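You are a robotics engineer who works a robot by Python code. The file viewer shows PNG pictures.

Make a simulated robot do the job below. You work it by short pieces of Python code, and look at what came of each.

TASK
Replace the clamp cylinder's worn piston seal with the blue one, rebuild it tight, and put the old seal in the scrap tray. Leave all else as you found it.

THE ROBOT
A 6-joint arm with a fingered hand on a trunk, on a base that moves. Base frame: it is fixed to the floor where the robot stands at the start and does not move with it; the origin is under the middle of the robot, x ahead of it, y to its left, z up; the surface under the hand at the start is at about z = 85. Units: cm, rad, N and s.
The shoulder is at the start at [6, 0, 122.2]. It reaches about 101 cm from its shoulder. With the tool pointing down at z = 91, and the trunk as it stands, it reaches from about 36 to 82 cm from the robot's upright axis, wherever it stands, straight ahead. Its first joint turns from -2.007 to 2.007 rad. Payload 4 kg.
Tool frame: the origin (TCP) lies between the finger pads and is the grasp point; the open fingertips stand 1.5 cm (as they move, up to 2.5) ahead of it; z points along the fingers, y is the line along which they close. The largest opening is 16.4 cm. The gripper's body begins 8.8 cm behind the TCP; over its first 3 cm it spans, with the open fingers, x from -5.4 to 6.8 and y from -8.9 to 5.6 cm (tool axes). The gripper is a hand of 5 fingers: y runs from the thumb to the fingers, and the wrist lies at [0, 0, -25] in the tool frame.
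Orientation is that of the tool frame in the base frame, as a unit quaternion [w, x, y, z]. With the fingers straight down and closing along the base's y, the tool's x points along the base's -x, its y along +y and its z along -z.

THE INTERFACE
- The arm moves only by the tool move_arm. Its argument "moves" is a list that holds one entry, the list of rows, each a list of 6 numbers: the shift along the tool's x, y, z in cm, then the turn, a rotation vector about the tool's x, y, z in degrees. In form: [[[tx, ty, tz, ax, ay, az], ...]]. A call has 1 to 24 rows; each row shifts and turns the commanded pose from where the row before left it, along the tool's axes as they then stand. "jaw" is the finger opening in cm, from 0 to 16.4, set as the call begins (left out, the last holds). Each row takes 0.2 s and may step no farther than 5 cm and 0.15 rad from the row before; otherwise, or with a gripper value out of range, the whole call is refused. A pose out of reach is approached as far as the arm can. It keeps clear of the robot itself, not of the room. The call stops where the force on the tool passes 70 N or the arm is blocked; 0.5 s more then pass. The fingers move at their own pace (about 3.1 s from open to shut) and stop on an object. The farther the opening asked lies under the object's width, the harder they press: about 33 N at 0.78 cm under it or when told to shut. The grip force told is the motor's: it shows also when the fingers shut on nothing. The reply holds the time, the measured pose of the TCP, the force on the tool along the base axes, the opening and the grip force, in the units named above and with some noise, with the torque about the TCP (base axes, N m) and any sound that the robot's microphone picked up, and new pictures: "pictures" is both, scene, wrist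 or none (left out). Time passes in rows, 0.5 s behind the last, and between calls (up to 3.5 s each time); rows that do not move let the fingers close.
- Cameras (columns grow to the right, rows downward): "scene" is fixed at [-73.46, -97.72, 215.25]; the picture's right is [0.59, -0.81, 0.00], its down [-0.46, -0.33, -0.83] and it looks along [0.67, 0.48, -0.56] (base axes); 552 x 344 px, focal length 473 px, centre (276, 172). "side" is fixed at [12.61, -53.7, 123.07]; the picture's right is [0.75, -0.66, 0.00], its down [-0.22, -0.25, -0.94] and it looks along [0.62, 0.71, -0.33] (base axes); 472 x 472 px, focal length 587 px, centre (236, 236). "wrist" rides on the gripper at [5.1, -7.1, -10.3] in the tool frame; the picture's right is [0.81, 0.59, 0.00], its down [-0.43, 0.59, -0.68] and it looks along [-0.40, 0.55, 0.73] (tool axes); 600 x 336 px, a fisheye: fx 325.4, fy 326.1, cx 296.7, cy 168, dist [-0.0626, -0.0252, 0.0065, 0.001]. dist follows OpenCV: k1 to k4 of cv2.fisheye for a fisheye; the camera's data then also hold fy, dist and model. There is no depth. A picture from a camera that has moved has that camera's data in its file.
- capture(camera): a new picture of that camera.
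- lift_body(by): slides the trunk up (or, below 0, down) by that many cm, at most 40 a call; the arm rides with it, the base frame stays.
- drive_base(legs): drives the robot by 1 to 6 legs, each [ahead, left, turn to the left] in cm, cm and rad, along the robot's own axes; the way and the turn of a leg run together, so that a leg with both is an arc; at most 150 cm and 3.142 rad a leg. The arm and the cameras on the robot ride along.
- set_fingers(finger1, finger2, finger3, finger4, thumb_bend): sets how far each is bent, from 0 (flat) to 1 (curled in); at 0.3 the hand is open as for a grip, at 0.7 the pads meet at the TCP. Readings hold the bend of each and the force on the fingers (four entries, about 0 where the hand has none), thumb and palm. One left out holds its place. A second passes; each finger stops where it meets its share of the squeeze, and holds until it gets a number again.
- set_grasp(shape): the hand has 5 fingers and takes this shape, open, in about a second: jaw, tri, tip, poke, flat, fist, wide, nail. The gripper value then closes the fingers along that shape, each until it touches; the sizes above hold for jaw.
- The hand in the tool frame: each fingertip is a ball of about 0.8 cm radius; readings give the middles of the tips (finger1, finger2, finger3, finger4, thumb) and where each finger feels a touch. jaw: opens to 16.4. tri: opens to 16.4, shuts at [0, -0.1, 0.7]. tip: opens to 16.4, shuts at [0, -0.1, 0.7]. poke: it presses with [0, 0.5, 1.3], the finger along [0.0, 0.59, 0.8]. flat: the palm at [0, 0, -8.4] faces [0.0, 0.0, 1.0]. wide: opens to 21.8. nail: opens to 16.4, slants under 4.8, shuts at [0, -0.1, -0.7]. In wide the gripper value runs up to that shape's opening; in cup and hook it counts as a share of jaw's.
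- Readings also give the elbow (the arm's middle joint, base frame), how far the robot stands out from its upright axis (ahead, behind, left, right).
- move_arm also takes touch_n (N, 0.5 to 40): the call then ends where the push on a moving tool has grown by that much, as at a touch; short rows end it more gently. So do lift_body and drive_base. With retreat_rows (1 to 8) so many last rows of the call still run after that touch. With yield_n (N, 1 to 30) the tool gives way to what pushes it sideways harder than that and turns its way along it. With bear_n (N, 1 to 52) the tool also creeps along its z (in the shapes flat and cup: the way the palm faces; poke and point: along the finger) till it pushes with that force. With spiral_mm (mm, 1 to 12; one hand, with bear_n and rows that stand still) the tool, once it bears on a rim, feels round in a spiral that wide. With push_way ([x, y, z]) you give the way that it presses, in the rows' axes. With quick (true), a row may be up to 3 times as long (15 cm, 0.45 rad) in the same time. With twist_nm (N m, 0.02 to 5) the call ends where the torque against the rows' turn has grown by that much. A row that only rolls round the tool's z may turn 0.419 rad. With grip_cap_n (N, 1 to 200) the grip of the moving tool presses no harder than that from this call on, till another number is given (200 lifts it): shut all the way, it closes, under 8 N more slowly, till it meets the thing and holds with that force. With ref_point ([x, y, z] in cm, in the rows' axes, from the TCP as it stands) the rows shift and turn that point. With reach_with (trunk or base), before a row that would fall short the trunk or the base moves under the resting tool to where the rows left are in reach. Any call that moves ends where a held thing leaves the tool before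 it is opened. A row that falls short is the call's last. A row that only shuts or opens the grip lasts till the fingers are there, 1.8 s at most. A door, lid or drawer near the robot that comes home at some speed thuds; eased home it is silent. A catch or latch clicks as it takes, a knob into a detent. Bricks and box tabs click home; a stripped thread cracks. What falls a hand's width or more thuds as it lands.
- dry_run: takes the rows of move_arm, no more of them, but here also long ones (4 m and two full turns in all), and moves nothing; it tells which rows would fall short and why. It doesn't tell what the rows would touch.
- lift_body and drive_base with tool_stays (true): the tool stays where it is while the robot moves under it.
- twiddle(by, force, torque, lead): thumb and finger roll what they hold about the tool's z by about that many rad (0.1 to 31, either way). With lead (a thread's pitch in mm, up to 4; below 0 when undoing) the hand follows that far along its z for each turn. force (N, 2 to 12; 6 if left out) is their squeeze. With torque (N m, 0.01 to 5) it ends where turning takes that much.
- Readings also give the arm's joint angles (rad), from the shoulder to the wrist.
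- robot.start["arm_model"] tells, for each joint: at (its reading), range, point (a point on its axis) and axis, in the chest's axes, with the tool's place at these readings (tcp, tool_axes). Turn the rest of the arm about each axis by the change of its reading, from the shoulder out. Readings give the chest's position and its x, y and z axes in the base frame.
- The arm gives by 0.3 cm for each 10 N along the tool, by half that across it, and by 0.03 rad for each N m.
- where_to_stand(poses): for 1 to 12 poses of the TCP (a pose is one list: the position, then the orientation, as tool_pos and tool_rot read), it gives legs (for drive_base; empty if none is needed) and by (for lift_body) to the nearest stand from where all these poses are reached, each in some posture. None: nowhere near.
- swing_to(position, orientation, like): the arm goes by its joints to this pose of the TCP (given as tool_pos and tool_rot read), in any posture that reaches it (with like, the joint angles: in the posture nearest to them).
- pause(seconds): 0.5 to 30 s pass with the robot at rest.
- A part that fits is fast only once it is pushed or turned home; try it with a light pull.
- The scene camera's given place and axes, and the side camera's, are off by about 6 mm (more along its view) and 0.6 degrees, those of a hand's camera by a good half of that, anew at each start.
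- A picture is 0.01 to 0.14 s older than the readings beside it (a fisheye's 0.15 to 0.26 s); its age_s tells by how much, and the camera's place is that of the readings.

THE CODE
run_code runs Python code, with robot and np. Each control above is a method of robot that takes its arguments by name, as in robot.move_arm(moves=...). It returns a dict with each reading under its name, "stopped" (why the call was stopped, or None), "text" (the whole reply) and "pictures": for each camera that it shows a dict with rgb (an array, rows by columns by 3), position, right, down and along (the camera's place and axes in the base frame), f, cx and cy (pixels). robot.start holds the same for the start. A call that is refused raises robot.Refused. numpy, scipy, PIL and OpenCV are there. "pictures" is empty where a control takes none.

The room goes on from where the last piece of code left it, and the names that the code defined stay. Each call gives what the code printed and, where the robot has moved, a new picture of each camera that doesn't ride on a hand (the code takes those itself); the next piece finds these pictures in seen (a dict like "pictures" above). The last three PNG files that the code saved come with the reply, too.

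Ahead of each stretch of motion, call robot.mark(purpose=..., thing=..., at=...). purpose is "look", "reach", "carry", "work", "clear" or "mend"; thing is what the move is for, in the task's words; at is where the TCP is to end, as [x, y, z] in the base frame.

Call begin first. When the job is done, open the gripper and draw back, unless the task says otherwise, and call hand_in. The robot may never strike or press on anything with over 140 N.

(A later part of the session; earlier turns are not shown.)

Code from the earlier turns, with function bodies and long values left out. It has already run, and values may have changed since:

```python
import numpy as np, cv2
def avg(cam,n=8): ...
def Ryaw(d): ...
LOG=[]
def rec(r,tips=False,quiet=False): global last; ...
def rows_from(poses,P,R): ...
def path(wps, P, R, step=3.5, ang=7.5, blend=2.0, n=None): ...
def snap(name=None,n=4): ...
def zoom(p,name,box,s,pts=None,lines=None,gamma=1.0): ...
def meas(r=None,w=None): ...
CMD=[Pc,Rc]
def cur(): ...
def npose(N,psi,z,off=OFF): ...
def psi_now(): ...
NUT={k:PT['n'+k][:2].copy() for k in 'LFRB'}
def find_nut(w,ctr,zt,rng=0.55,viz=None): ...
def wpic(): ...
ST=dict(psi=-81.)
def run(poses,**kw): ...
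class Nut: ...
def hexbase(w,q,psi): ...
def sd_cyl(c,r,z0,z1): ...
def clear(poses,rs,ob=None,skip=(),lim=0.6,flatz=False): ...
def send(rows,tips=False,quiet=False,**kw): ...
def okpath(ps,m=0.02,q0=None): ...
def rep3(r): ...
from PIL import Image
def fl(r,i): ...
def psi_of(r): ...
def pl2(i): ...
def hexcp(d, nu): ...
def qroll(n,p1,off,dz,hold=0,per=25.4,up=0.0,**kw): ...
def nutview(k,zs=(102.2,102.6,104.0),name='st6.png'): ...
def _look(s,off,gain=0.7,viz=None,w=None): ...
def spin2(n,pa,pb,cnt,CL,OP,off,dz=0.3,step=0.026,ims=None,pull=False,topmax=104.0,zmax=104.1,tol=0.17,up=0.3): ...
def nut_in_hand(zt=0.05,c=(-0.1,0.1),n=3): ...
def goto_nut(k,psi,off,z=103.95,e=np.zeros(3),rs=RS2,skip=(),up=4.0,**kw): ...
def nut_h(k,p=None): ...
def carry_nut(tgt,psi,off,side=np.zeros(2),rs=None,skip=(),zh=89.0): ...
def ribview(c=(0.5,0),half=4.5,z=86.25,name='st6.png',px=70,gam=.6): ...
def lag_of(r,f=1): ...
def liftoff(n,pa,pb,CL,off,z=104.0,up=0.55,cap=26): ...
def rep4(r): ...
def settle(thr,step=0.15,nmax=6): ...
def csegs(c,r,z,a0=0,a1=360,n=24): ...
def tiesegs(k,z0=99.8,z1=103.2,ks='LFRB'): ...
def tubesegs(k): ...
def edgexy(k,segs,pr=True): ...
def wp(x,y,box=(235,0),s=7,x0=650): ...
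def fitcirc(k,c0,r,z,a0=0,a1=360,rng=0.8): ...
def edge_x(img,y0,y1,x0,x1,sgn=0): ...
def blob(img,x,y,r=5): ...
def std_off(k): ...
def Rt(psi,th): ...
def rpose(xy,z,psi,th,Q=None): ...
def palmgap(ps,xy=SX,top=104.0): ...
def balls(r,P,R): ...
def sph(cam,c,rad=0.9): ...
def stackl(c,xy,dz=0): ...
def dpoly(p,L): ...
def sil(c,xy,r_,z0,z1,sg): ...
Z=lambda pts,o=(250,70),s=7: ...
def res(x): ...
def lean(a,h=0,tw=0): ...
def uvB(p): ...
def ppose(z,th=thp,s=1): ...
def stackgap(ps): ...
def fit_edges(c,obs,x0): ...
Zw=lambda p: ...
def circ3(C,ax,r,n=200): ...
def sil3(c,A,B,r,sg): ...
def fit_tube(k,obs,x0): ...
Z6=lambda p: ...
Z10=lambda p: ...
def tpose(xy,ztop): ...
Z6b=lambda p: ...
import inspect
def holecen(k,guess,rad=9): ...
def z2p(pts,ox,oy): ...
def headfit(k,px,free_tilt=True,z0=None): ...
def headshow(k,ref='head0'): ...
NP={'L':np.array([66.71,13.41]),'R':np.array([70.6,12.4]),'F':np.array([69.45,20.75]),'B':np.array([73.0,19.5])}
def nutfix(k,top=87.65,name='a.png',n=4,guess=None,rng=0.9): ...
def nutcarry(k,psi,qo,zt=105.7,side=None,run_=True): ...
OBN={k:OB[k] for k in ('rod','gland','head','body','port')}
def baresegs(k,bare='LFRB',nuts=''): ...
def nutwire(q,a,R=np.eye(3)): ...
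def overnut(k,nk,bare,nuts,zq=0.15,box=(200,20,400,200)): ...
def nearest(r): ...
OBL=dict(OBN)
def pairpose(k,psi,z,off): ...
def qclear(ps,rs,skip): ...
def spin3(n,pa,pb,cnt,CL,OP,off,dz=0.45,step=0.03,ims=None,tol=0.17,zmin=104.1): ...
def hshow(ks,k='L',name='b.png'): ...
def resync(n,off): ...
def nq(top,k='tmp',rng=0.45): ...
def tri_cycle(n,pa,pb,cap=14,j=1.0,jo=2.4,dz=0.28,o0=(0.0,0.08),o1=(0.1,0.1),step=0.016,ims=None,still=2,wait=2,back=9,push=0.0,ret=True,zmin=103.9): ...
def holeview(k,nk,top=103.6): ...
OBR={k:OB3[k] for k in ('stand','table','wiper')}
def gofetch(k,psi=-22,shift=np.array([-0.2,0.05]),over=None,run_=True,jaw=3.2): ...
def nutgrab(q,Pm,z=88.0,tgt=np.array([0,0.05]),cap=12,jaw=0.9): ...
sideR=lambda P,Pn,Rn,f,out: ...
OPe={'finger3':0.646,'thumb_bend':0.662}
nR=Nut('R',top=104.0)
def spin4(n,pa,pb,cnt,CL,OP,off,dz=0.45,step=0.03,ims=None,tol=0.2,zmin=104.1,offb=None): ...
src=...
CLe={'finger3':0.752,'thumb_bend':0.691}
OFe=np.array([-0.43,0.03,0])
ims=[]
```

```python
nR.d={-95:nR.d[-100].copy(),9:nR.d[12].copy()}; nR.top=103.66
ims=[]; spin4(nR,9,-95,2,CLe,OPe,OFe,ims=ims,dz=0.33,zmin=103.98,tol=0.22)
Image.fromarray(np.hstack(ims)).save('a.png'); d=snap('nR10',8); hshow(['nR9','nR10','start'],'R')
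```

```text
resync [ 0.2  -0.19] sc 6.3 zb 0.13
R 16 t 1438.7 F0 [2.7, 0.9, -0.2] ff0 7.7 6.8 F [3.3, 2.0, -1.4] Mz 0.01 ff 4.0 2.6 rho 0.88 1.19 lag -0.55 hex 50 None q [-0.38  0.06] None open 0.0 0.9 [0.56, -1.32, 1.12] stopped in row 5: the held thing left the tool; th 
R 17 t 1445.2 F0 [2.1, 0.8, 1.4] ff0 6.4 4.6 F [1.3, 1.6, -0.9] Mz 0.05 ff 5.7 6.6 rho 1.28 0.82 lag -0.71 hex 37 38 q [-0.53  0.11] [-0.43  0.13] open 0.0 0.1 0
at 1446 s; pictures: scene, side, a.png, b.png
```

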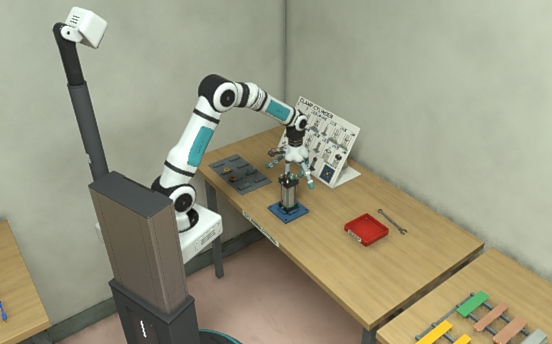

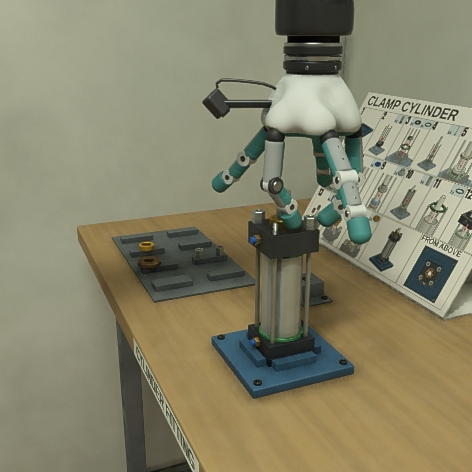

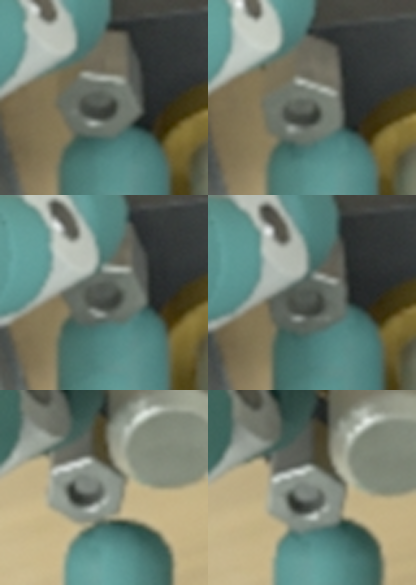

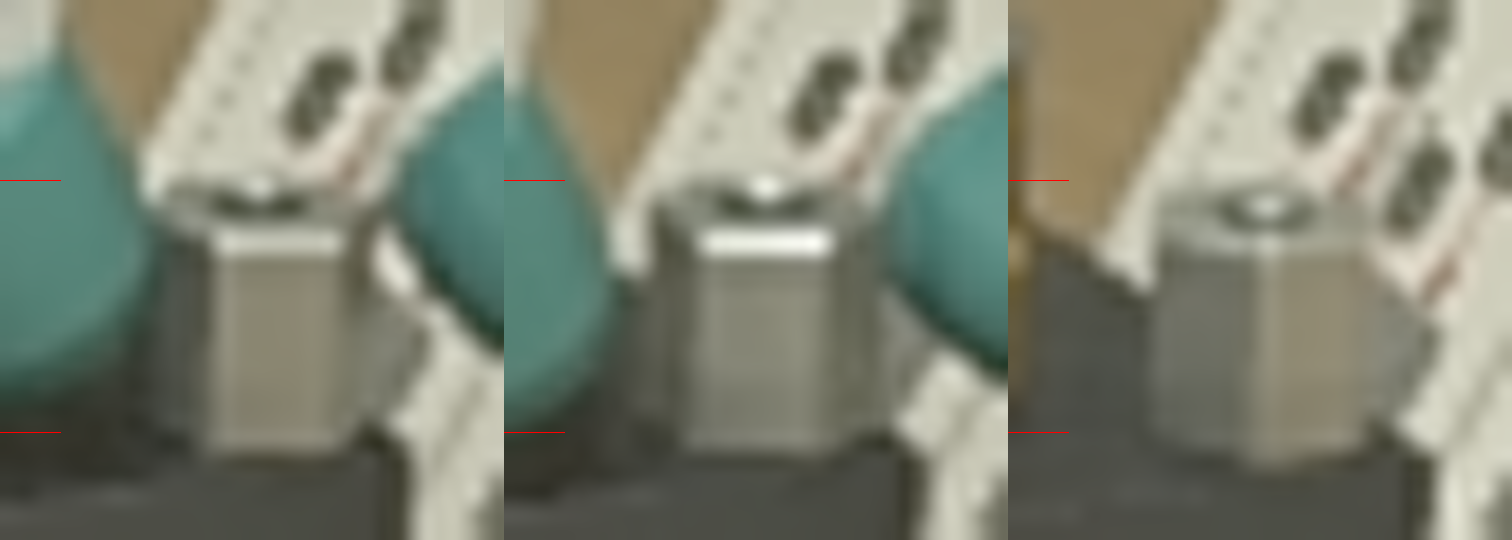

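```python
OBR.pop('pR',None); OBL['nR']=sd_cyl(NUT['R'],0.75,102.2,103.7); OBN['nR']=OBL['nR']
def gofetch(k,psi=-22,shift=np.array([-0.15,0.05]),over=None,run_=True,jaw=3.2):
    P,R=cur(); p0=ST['psi']; Pn,Rn=npose(NP[k]+shift,psi,90.0,np.array([0,0.05,0])); f=lambda t:Ryaw(p0+t*(psi-p0))
    ps=path(over(P,Pn,Rn,f),P,R,step=3.3,ang=8.2,blend=1.2); ob={**OBL,**OBR}
    m=clear(ps[1:],[11.8,2.4,2.4,11.8,2.4],ob=ob,lim=0.6,skip=('p'+k,)); ok=okpath(ps)
    g=[npose(NP[k]+shift,psi,88.0,np.zeros(3))]; m2=min(clear(g,[x,y,y,x,y],ob=OBR,lim=1.0,skip=('p'+k,)) for x,y in ((11.8,2.4),(10.3,1.4),(9,1.4)))
    print(len(ps),m,m2)
    if not run_ or m<-0.1 or m2<0.2 or not ok: return None
    robot.mark(purpose='reach',thing='next tie-rod nut',at=[float(Pn[0]),float(Pn[1]),88.0])
    r=run(ps+[ps[-1]]*2,jaw=jaw,quiet=True); ST['psi']=float(psi); rep3(r); return r
overR=lambda P,Pn,Rn,f:[(P+[0.2,-0.1,2.0],f(0)),(P+[2.8,0.3,4.0],f(0.1)),(P+[5,8,3.6],f(0.4)),(Pn+[-0.8,-2.5,7],Rn),(Pn,Rn)]
r=gofetch('F',-110,over=overR)
if r is not None:
    q,Pm,Rm=nutfix('pF0')
```

```text
{'rod': (-0.48, '4.3', 4)}
joint margin [1.64 0.82 0.86 2.86 0.39 2.33] max step 0.09 end [-0.32  1.04  1.2  -0.    0.91  0.67]
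{'table': (0.97, '2.3', 0), 'pB': (0.61, '2.2', 0)}
{'pB': (0.83, '2.2', 0)}
{'pB': (0.83, '2.2', 0)}
15 -0.48 0.61
at 1446 s; pictures: none, as the robot has not moved
```

```python
overR=lambda P,Pn,Rn,f:[(P+[0.2,-0.1,2.0],f(0)),(P+[2.8,0.3,4.0],f(0.05)),(P+[7.2,11,3.8],f(0.4)),(Pn+[-0.4,-2.5,7],Rn),(Pn,Rn)]
r=gofetch('F',-110,over=overR)
if r is not None:
    q,Pm,Rm=nutfix('pF0')
```

```text
{'rod': (0.18, 'T.3', 0)}
joint margin [1.64 0.82 0.86 2.86 0.35 2.33] max step 0.09 end [-0.32  1.04  1.2  -0.    0.91  0.67]
{'table': (0.97, '2.3', 0), 'pB': (0.61, '2.2', 0)}
{'pB': (0.83, '2.2', 0)}
{'pB': (0.83, '2.2', 0)}
16 0.18 0.61
t 1450.1 w 3.13 F [0.3, 0.2, 0.2] Mz 0.04 ff [0.0, 0.0, 0.0] lag [0, -1] rho [2.31 2.34 2.45] z [0.82 0.71 0.67]  
meas [69.09 20.89 89.97] CMD [69.25 20.82 90.  ] q [0.15 0.35 2.32] hex 36 sc 6.8 4.0 nut at [69.47 20.92 87.65]
at 1450 s; pictures: scene, side, a.png
```

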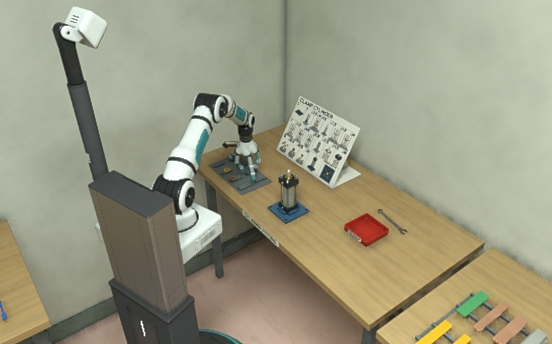

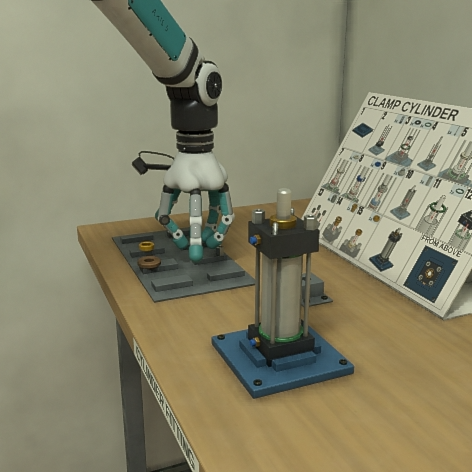

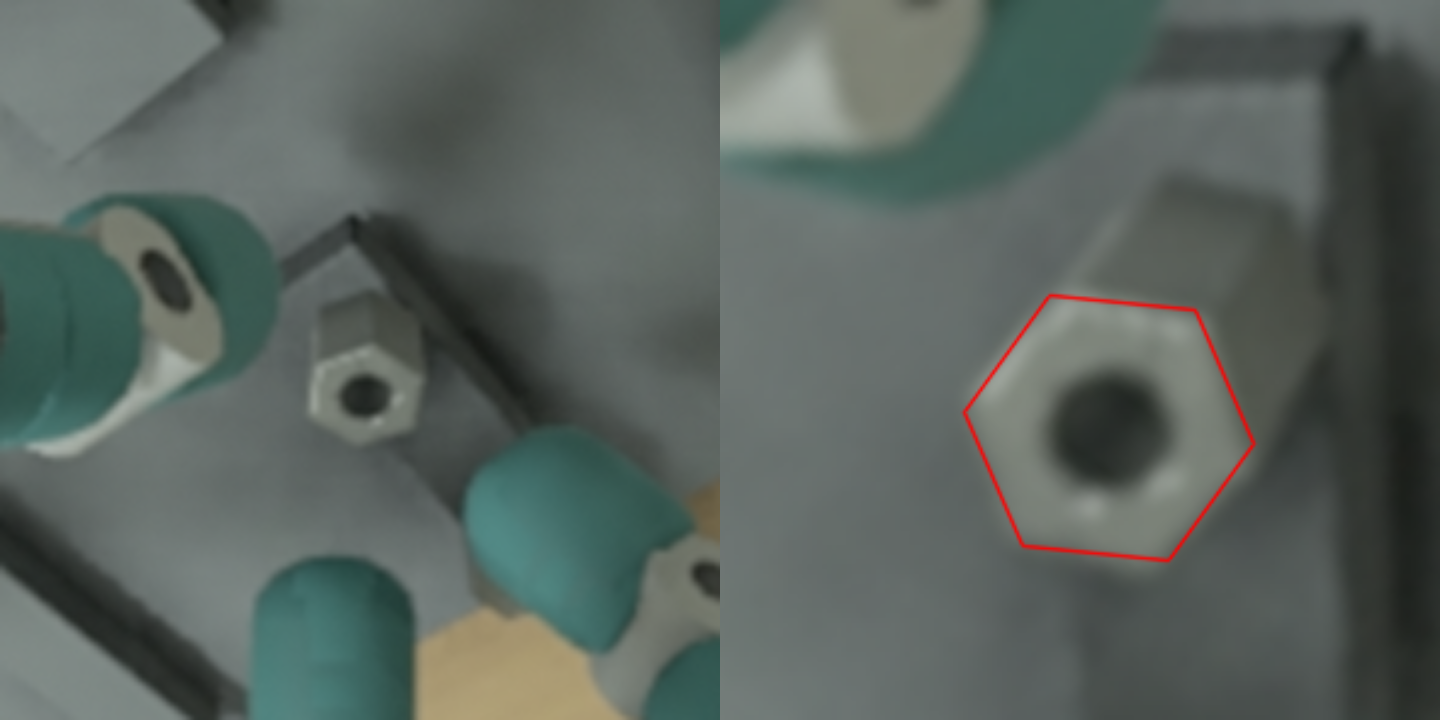

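```python
def nutgrab2(q,Pm,z=87.95,tgt=np.array([0,0.05]),cap=12,jaw=0.95,top=87.65):
    P,R=cur(); d=R@np.r_[q[:2]-tgt,0]; dz=z-Pm[2]
    ps=[(P+d*0.7+[0,0,dz*0.45],R),(P+d+[0,0,dz*0.85],R),(P+d+[0,0,dz],R),(P+d+[0,0,dz],R)]
    r=run(ps,quiet=True); rep3(r)
    w=avg('wrist',2); Pm,Rm=meas(w=w); q,a,sc,ho=find_nut(w,np.zeros(3),Pm[2]-top,rng=0.5); c=np.clip(q[:2]-tgt,-0.3,0.3)*0.8; print('before closing',q.round(2),a,Pm.round(2))
    if np.linalg.norm(c)<0.06: c=c*0
    r=send([[c[0],c[1],0,0,0,0],[0]*6],jaw=jaw,grip_cap_n=cap,quiet=True); rep3(r); print(r.get('touch')); return r
r=nutgrab2(q,Pm)
q,Pm,Rm=nutfix('pF1',rng=0.5)
sideF=lambda P,Pn,Rn,f,out:[(P+[0,0,3.0],f(0.03)),(np.array([57.5,3.0,106.8]),f(0.7)),(Pn+np.array([-2.2,1.5,1.6]),Rn),(Pn+[0,0,0.6],Rn),(Pn,Rn)]
ps=nutcarry('F',-147,q,zt=105.6,side=sideF,run_=False)
```

```text
t 1451.1 w 3.13 F [-0.4, -0.2, 1.7] Mz -0.01 ff [0.1, 0.0, 0.0] lag [0, -1] rho [2.31 2.34 2.45] z [0.82 0.71 0.67]  
before closing [-0.05 -0.1   0.32] 0 [69.5  21.   87.97]
t 1451.9 w 1.36 F [-0.5, 0.6, -0.3] Mz 0.01 ff [0.4, 0.5, 0.6] lag [0, -2] rho [1.38 1.39 1.5 ] z [0.62 0.72 0.57]  
[None, [0.28, 0.58, 0.73], [-0.45, 0.51, 0.62], None, [-0.22, -0.69, 0.59]]
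meas [69.46 20.94 88.08] CMD [69.46 20.86 87.98] q [-0.12  0.13  0.43] hex 0 sc 6.8 4.0 nut at [69.54 20.78 87.65]
{'rod': (0.3, '2.2', 14)}
{'rod': (0.3, '2.2', 14)}
joint margin [1.64 0.62 0.62 2.86 0.51 2.15] max step 0.10 end [ 0.22  0.39  1.88 -0.    0.88  0.78]
16
at 1452 s; pictures: scene, side, a.png
```

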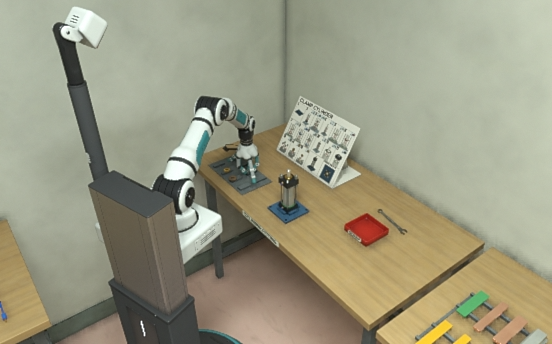

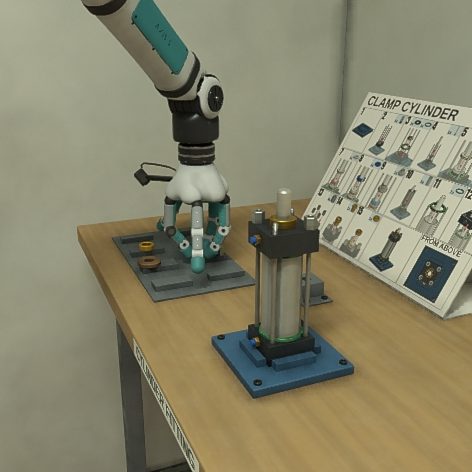

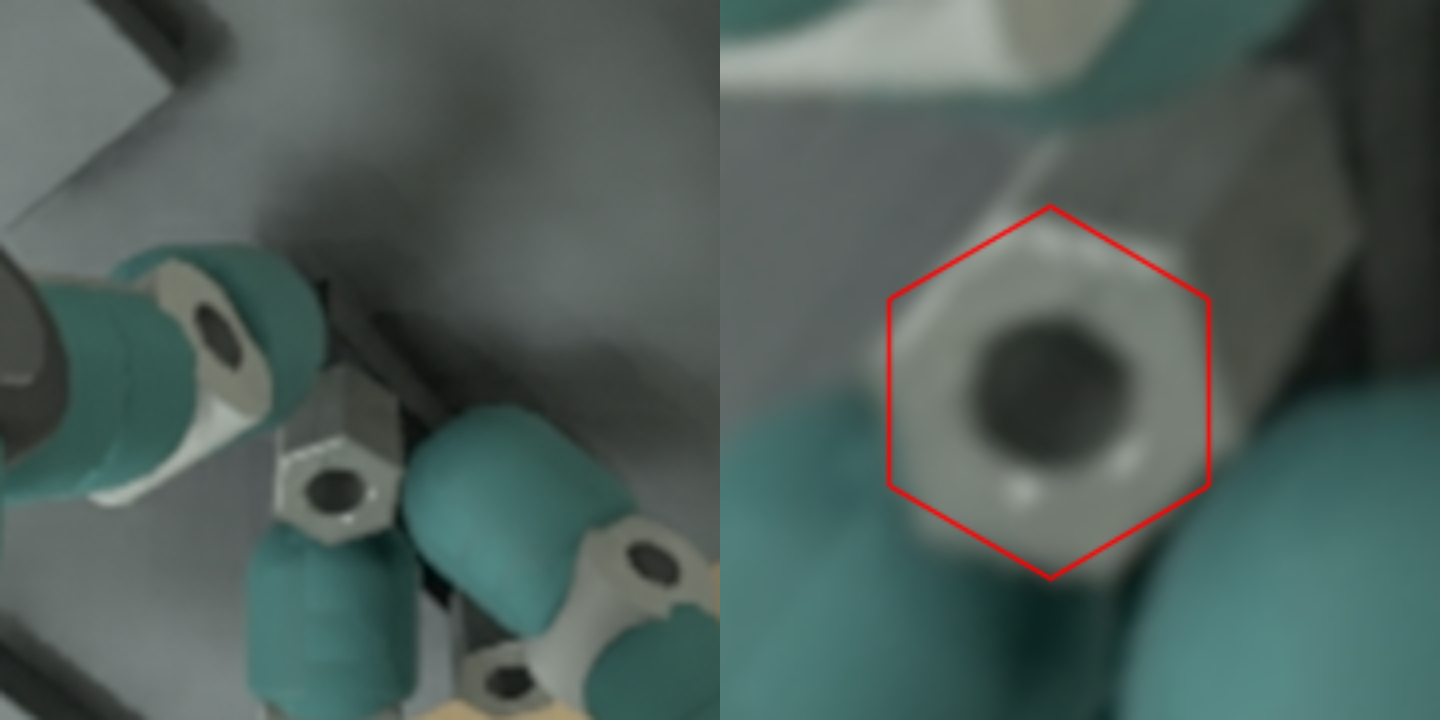

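```python
r=send([[0,0,0.15,0,0,0],[0]*6,[0]*6],quiet=True); rep3(r); print(r.get('touch'),r.get('mean force'))
q,Pm,Rm=nutfix('pF2',rng=0.5); zqF=q[2]
```

```text
t 1453.0 w 1.27 F [0.0, 0.1, -0.3] Mz -0.02 ff [5.2, 6.9, 9.4] lag [0, 0] rho [1.2  1.24 1.33] z [0.58 0.54 0.53]  
[None, [0.28, 0.64, 0.54], [-0.47, 0.51, 0.67], None, [-0.08, -0.86, 0.46]] [0.04, 0.05, 0.05]
meas [69.4  20.91 87.97] CMD [69.46 20.86 87.83] q [-0.12  0.03  0.32] hex 39 sc 6.6 4.0 nut at [69.38 20.79 87.65]
at 1453 s; pictures: scene, side, a.png
```

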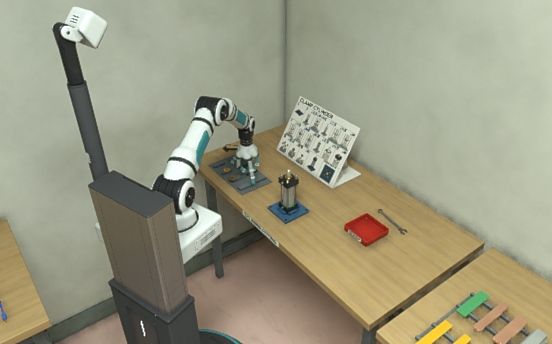

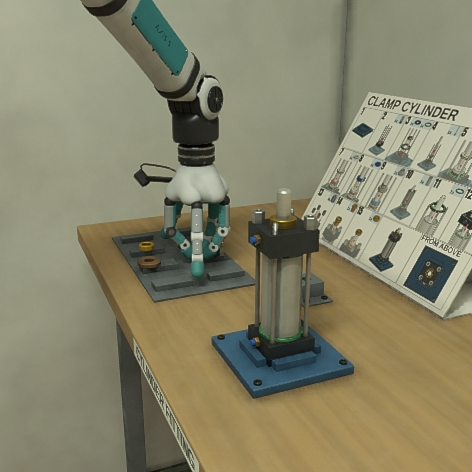

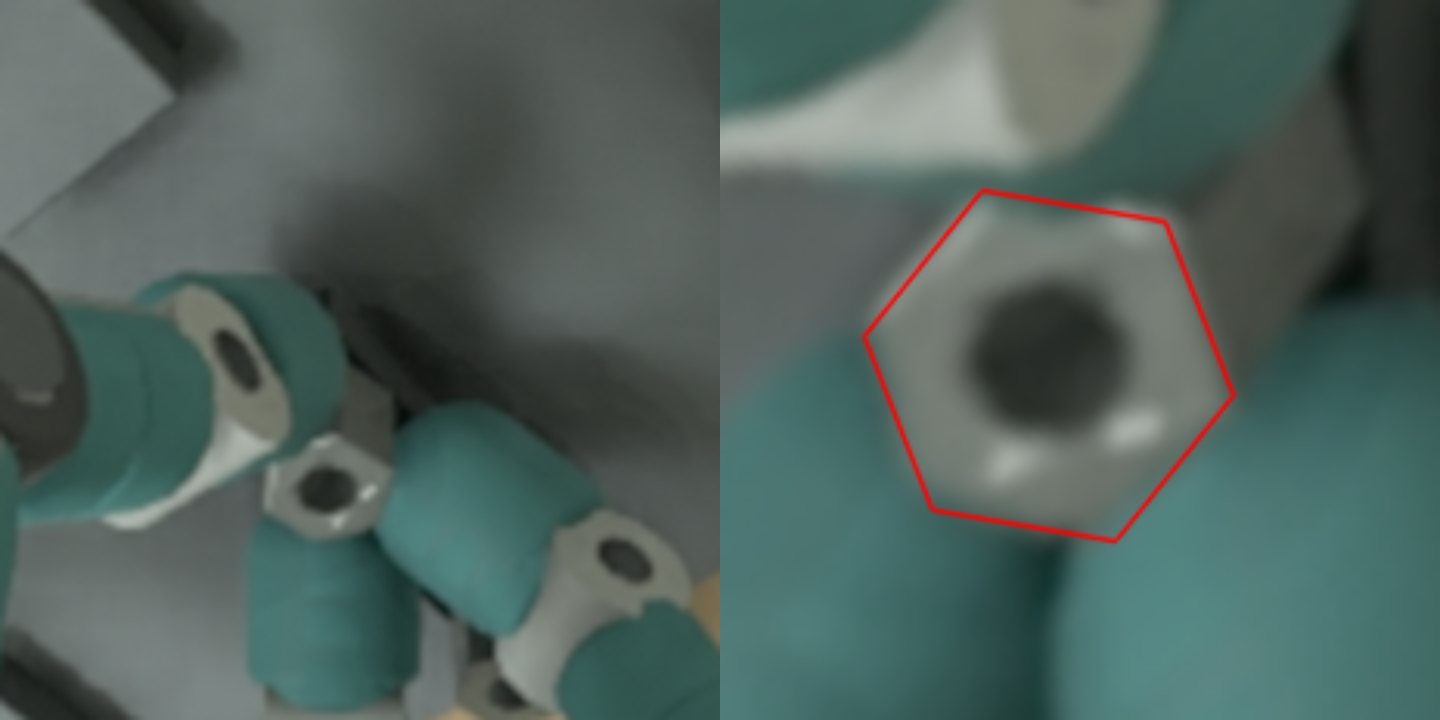

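```python
sideF=lambda P,Pn,Rn,f,out:[(P+[0,0,3.0],f(0.03)),(np.array([57.5,3.0,106.8]),f(0.7)),(Pn+np.array([-2.2,1.5,1.6]),Rn),(Pn+[0,0,0.6],Rn),(Pn,Rn)]
r=nutcarry('F',-147,q,zt=105.45,side=sideF)
r=rec(robot.pause(seconds=0.5),quiet=True)
d=snap('nF2',6); q,dxy,e=overnut('nF2','F','FB','LR',zq=0.22)
```

```text
{'rod': (0.29, '2.2', 14)}
{'rod': (0.29, '2.2', 14)}
joint margin [1.64 0.63 0.62 2.86 0.51 2.15] max step 0.10 end [ 0.22  0.39  1.88 -0.    0.88  0.77]
16
t 1456.7 w 1.28 F [1.3, -0.6, -0.2] Mz -0.01 ff [5.6, 6.9, 9.9] lag [0, 0] rho [1.2  1.24 1.21] z [0.58 0.54 0.52]  
edgefit nF2 shift [-0.02 -0.02 -0.01] score 0.70 vs CMD [-0.03 -0.25  0.17]
nut q [-0.12 -0.05  0.22] 48 sc 6.8 nut top [ 55.43 -11.38 105.4 ] to rod [0.07 0.19] e [-0.03 -0.25  0.17]
at 1457 s; pictures: scene, side, a.png, b.png
```

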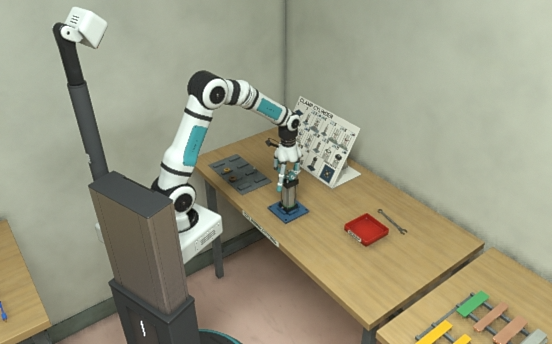

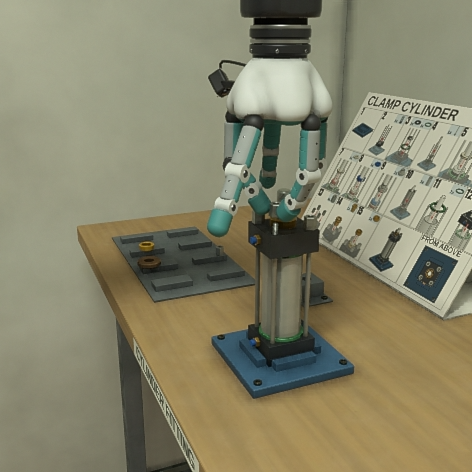

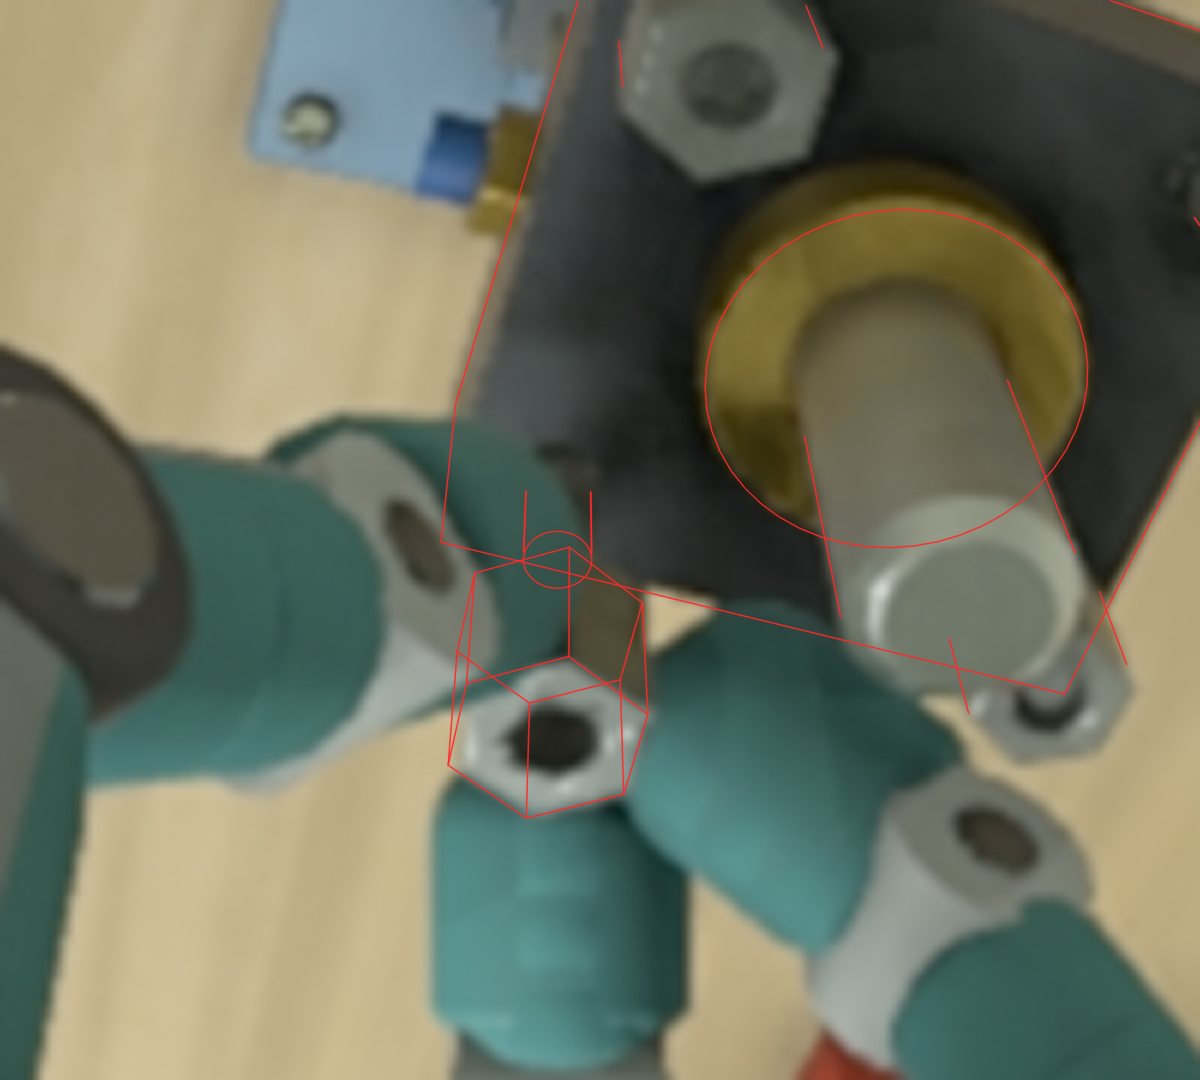

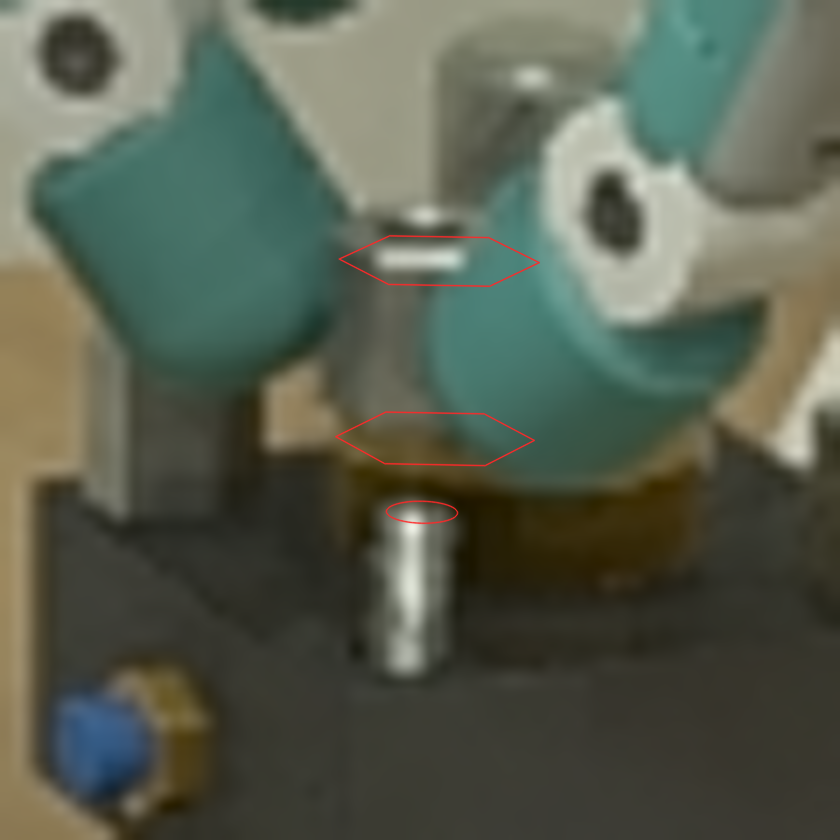

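```python
robot.mark(purpose='work',thing='front tie-rod nut',at=[55.5,-11.2,104.1])
P,R=cur(); oq=np.array([-0.03,-0.15,0]); c0=P+R@oq+np.array([0.08,0.08,0]); p0=-147
ps=[npose(c0,p0-a,P[2]-z,oq) for a,z in ((0,0.35),(0,0.65),(2,0.85),(6,1.0),(10,1.15),(14,1.3),(18,1.42),(22,1.54),(26,1.62))]
r=run(ps,touch_n=4.5,quiet=True); rep3(r); print(r['tool_pos'],psi_now())
d=snap('nF3'); q,dxy,e=overnut('nF3','F','FB','LR',zq=0.05)
```

```text
t 1459.5 w 1.25 F [1.8, -1.2, -0.3] Mz -0.01 ff [5.0, 5.9, 6.8] lag [-2, -1] rho [1.1  1.12 1.12] z [0.49 0.5  0.5 ]  
[55.5, -11.17, 103.94] -173.0
edgefit nF3 shift [-0.02 -0.09 -0.08] score 0.70 vs CMD [-0.06 -0.28 -0.  ]
nut q [ 0.   -0.07  0.05] 21 sc 6.4 nut top [ 55.54 -11.26 103.78] to rod [-0.04  0.07] e [-0.06 -0.28 -0.  ]
at 1460 s; pictures: scene, side, a.png, b.png
```

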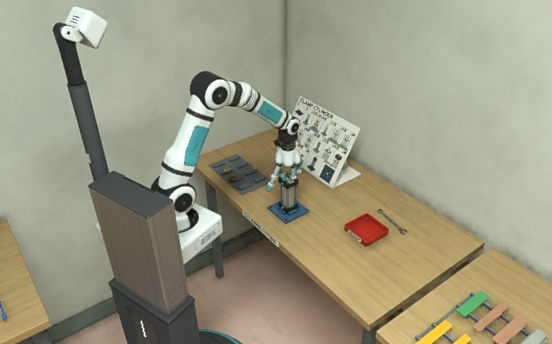

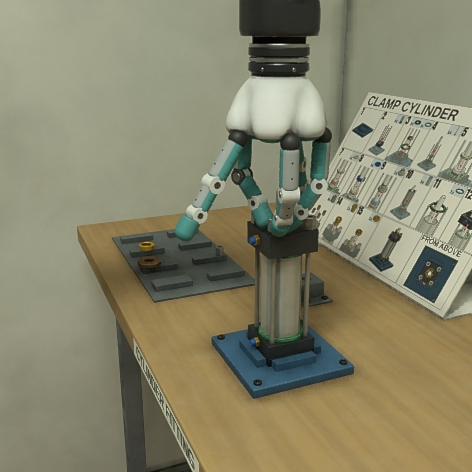

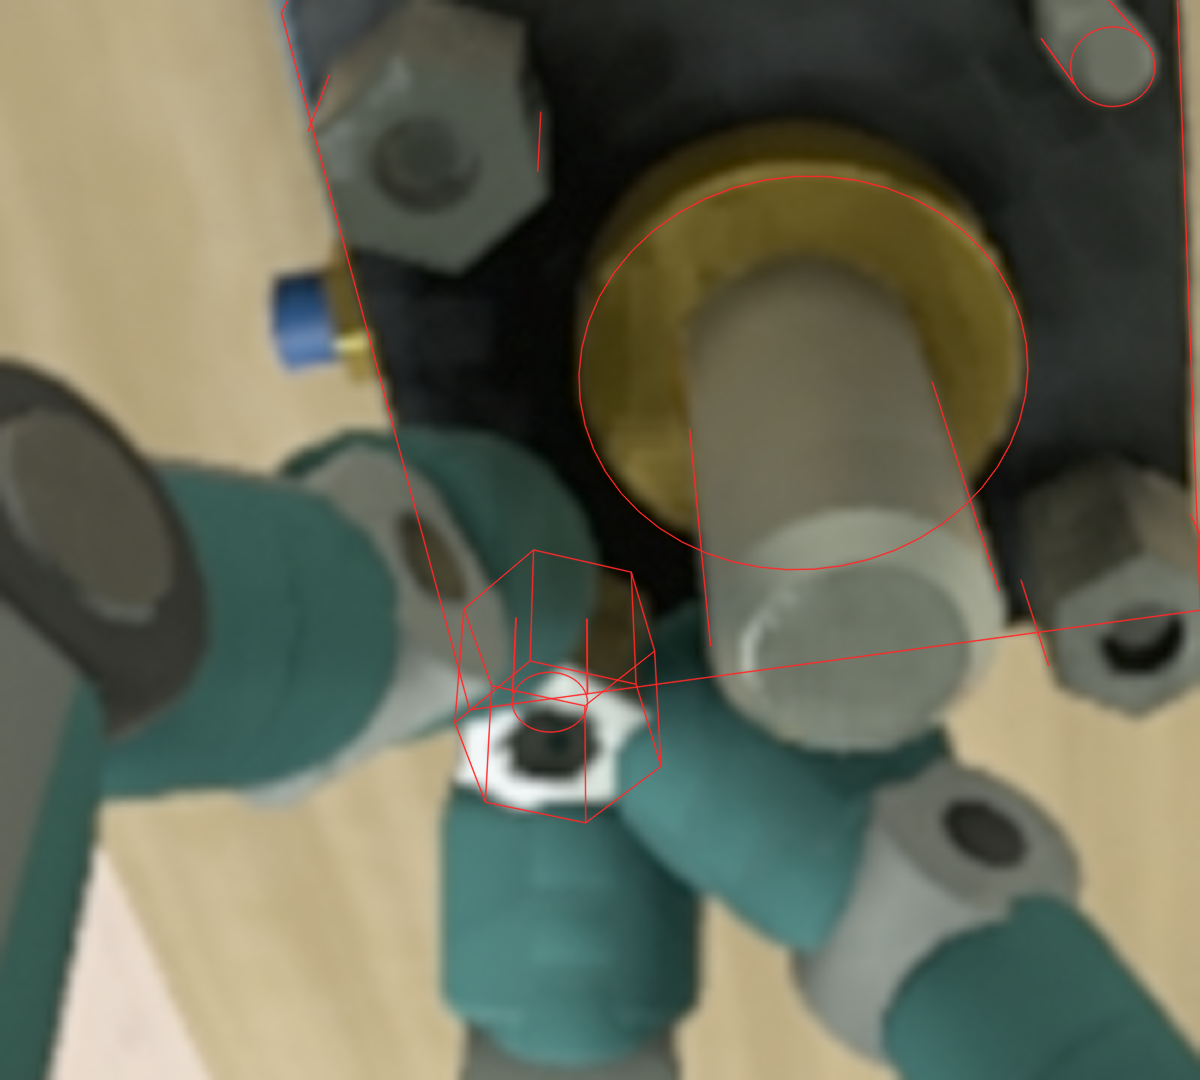

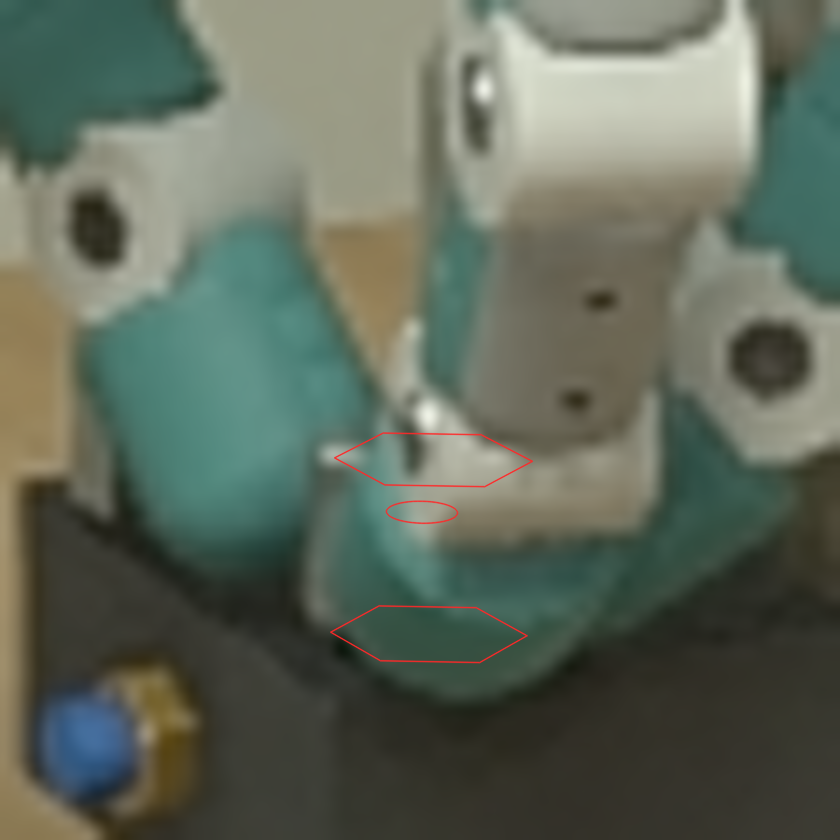

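```python
P,R=cur(); oq=np.array([0,-0.07,0]); c0=P+R@oq+np.array([0.07,-0.05,0])
r=send(rows_from([npose(c0,-183,P[2]+0.03,oq),npose(c0,-192,P[2]+0.03,oq)],P,R),quiet=True,quick=True,grip_cap_n=24); rep3(r); ST['psi']=-192.
r=rec(robot.set_fingers(finger1=.05,finger2=.1,finger4=.05,**OPe),quiet=True); print(r['fingertips'],r['force'],r['finger forces'])
nF=Nut('F',top=104.0); nF.d={-192:c0[:2]-NUT['F']}
d=snap('nF4'); print(nF.look(OFe,0.7),nF.zb)
rb=qroll(nF,-188,OFe,0.42,hold=1); print(rb['stopped'],rb['fingertips'][1])
if rb['stopped']: nF.keep=(-192,); resync(nF,OFe)
ims=[]; spin4(nF,-79,-192,5,CLe,OPe,OFe,ims=ims,dz=0.42,tol=0.22)
Image.fromarray(np.hstack(ims)).save('a.png'); d=snap('nF5',8); hshow(['nF4','nF5','start'],'F')
```

```text
t 1460.4 w 1.25 F [1.5, -3.0, -0.2] Mz 0.0 ff [6.0, 6.1, 7.7] lag [1, -1] rho [0.99 1.12 1.12] z [0.55 0.5  0.5 ]  
[[9.88, -3.28, 0.0], [2.93, 3.96, 1.4], [-1.19, 1.66, 0.55], [-10.96, -3.59, -0.95], [0.03, -1.67, 0.68]] [0.4, -0.5, 0.1] [0.0, 0.0, 0.0, 0.1, 0.0, 0.0]
[ 0.1  -0.19] 0.03410243927625061
None [5.36, 7.52, 0.6]
   corrected [-0.4  -0.32] [-0.43 -0.2 ]
F 1 t 1468.1 F0 [1.7, -0.5, 0.3] ff0 6.6 5.5 F [-1.2, -2.1, 3.1] Mz 0.01 ff 7.3 4.7 rho 1.60 1.00 lag -0.13 hex 5 9 q [-0.4  -0.32] [-0.38  0.18] open 0.1 0.0 0  
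F 2 t 1473.4 F0 [1.3, -0.1, 0.7] ff0 5.4 4.2 F [-0.3, -1.4, 1.6] Mz 0.07 ff 4.5 3.9 rho 1.47 1.25 lag -0.19 hex 8 21 q [-0.5   0.03] [-0.43  0.23] open 1.2 4.8 [0.13, -0.74, 0.79]  
F 3 t 1479.7 F0 [1.9, -1.2, 0.4] ff0 7.8 5.5 F [-0.7, 1.9, 0.6] Mz 0.0 ff 5.2 6.9 rho 1.56 0.95 lag -0.27 hex 21 57 q [-0.43  0.  ] [-0.35 -0.07] open 0.1 5.5 [0.07, -0.78, 0.99]  
F 4 t 1485.6 F0 [2.1, -0.9, 0.1] ff0 6.4 4.5 F [-0.2, 0.6, 0.4] Mz -0.01 ff 5.1 5.6 rho 1.52 0.99 lag -0.22 hex 60 8 q [-0.53  0.08] [-0.35 -0.02] open 0.0 3.4 [0.09, -0.75, 0.91]  
F 5 t 1491.9 F0 [0.7, -1.3, -0.1] ff0 5.9 5.2 F [-2.1, 1.0, 0.9] Mz 0.07 ff 6.3 9.4 rho 1.50 1.13 lag -0.24 hex 7 18 q [-0.48  0.  ] [-0.45  0.28] open 0.1 5.3 [0.26, -0.89, 1.04]
at 1494 s; pictures: scene, side, a.png, b.png
```

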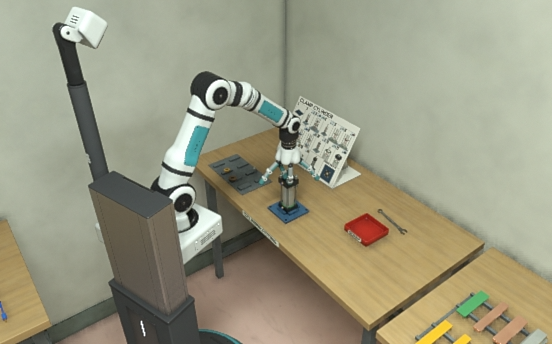

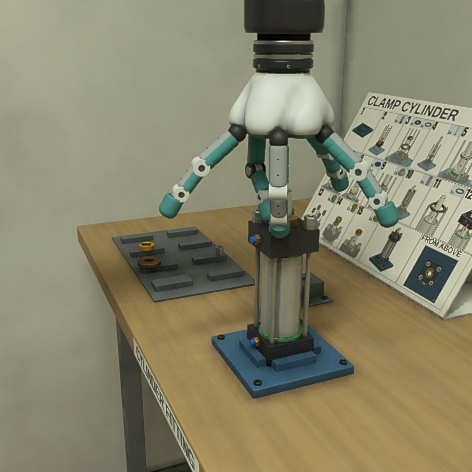

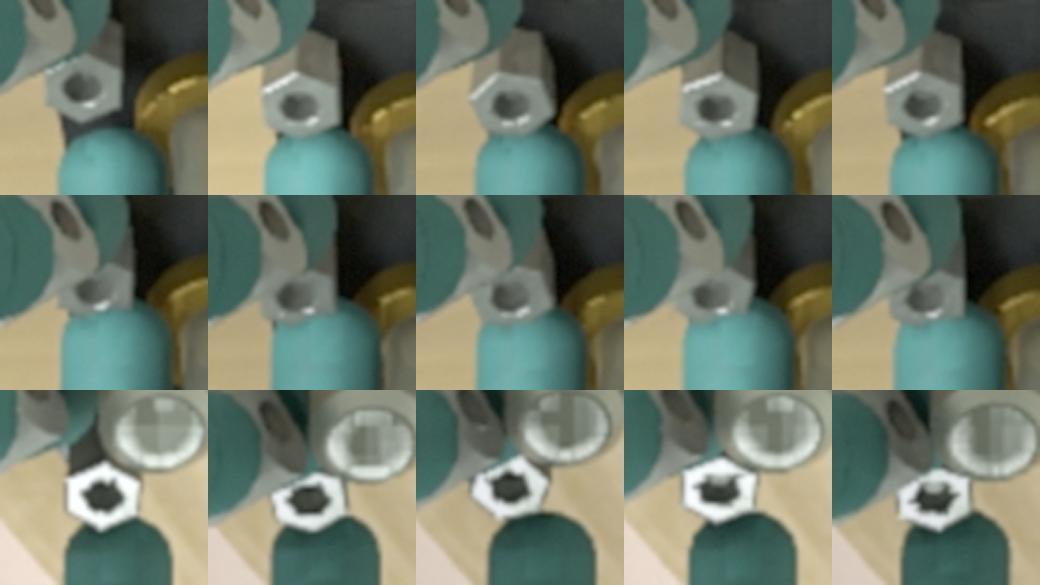

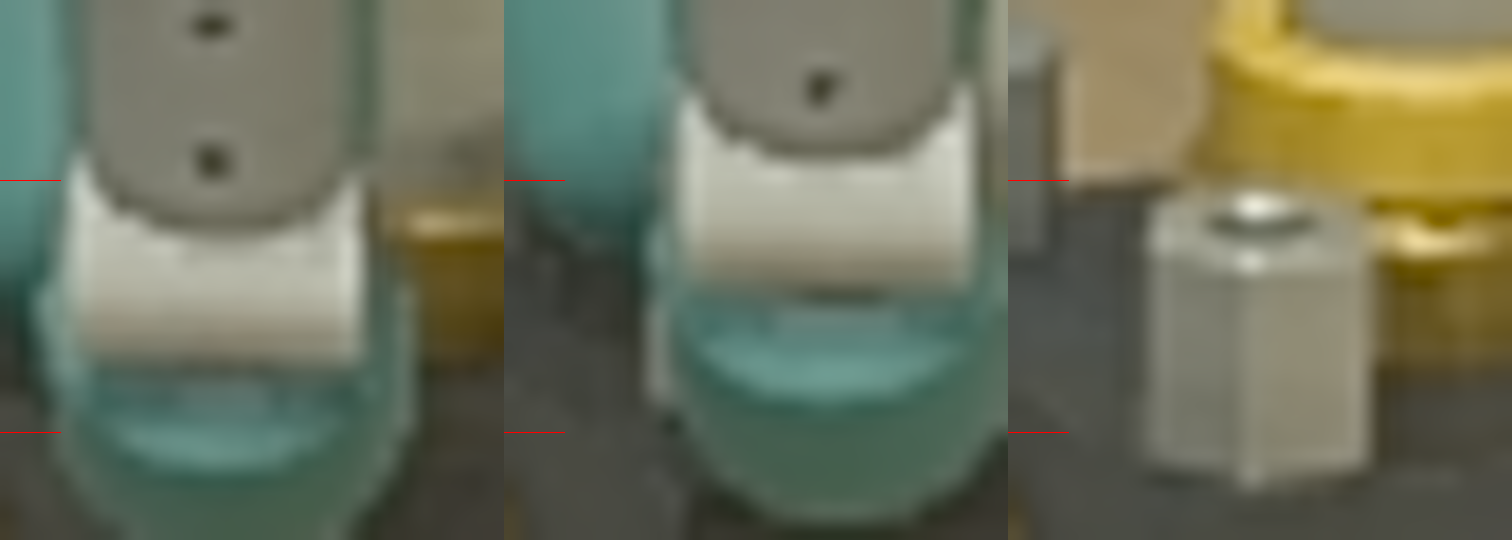

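```python
print({k:v.round(2) for k,v in nF.d.items()},nF.zb,nF.top)
nF.d={-188:nF.d[-192].copy(),-76:nF.d[-79].copy()}
ims=[]; spin4(nF,-76,-188,6,CLe,OPe,OFe,ims=ims,dz=0.42,zmin=104.12,tol=0.22)
Image.fromarray(np.hstack(ims)).save('a.png')
```

```text
{-192: array([ 0.31, -0.06]), -188: array([0.26, 0.22]), -79: array([-0.08,  0.04])} 0.11024607532696967 103.85
F 6 t 1498.5 F0 [1.6, -0.4, 0.3] ff0 6.9 5.4 F [-1.0, 2.2, 1.8] Mz 0.01 ff 2.9 4.8 rho 1.54 1.20 lag 0.08 hex 15 10 q [-0.48  0.1 ] [-0.38 -0.24] open 0.0 0.4 [0.48, -1.74, 1.23]  
F 7 t 1504.0 F0 [0.5, -1.2, -0.7] ff0 6.9 5.3 F [-2.3, -0.1, 0.7] Mz 0.05 ff 5.9 5.9 rho 1.52 1.03 lag -0.15 hex 11 12 q [-0.43 -0.02] [-0.43 -0.07] open 0.1 0.3 0  
F 8 t 1509.2 F0 [2.0, -0.6, 1.1] ff0 6.2 4.0 F [-2.0, -1.6, 2.3] Mz 0.01 ff 6.0 4.0 rho 1.71 0.98 lag -0.02 hex 11 12 q [-0.45  0.05] [-0.45  0.11] open 0.1 1.4 [0.55, -1.42, 1.23]  
F 9 t 1515.2 F0 [0.9, -0.8, -0.4] ff0 5.5 5.0 F [-2.5, -0.6, 0.8] Mz 0.05 ff 6.0 4.6 rho 1.55 1.00 lag -0.18 hex 10 17 q [-0.43 -0.02] [-0.35  0.03] open 0.5 5.7 [0.18, -0.7, 0.97]  
F 10 t 1521.1 F0 [0.8, -0.3, 0.0] ff0 5.6 4.6 F [-2.3, 0.6, 1.2] Mz 0.06 ff 4.7 6.7 rho 1.71 0.90 lag -0.02 hex 18 10 q [-0.4  0.1] [-0.4  -0.04] open 0.8 4.8 [0.14, -0.63, 0.97]  
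F 11 t 1527.7 F0 [-0.9, -1.2, -0.4] ff0 6.2 5.8 F [-2.0, 0.0, -0.3] Mz 0.02 ff 5.2 5.0 rho 1.60 0.93 lag -0.26 hex 8 20 q [-0.55  0.03] [-0.43  0.11] open 0.4 3.9 [0.48, -1.18, 1.16]
at 1529 s; pictures: scene, side, a.png
```

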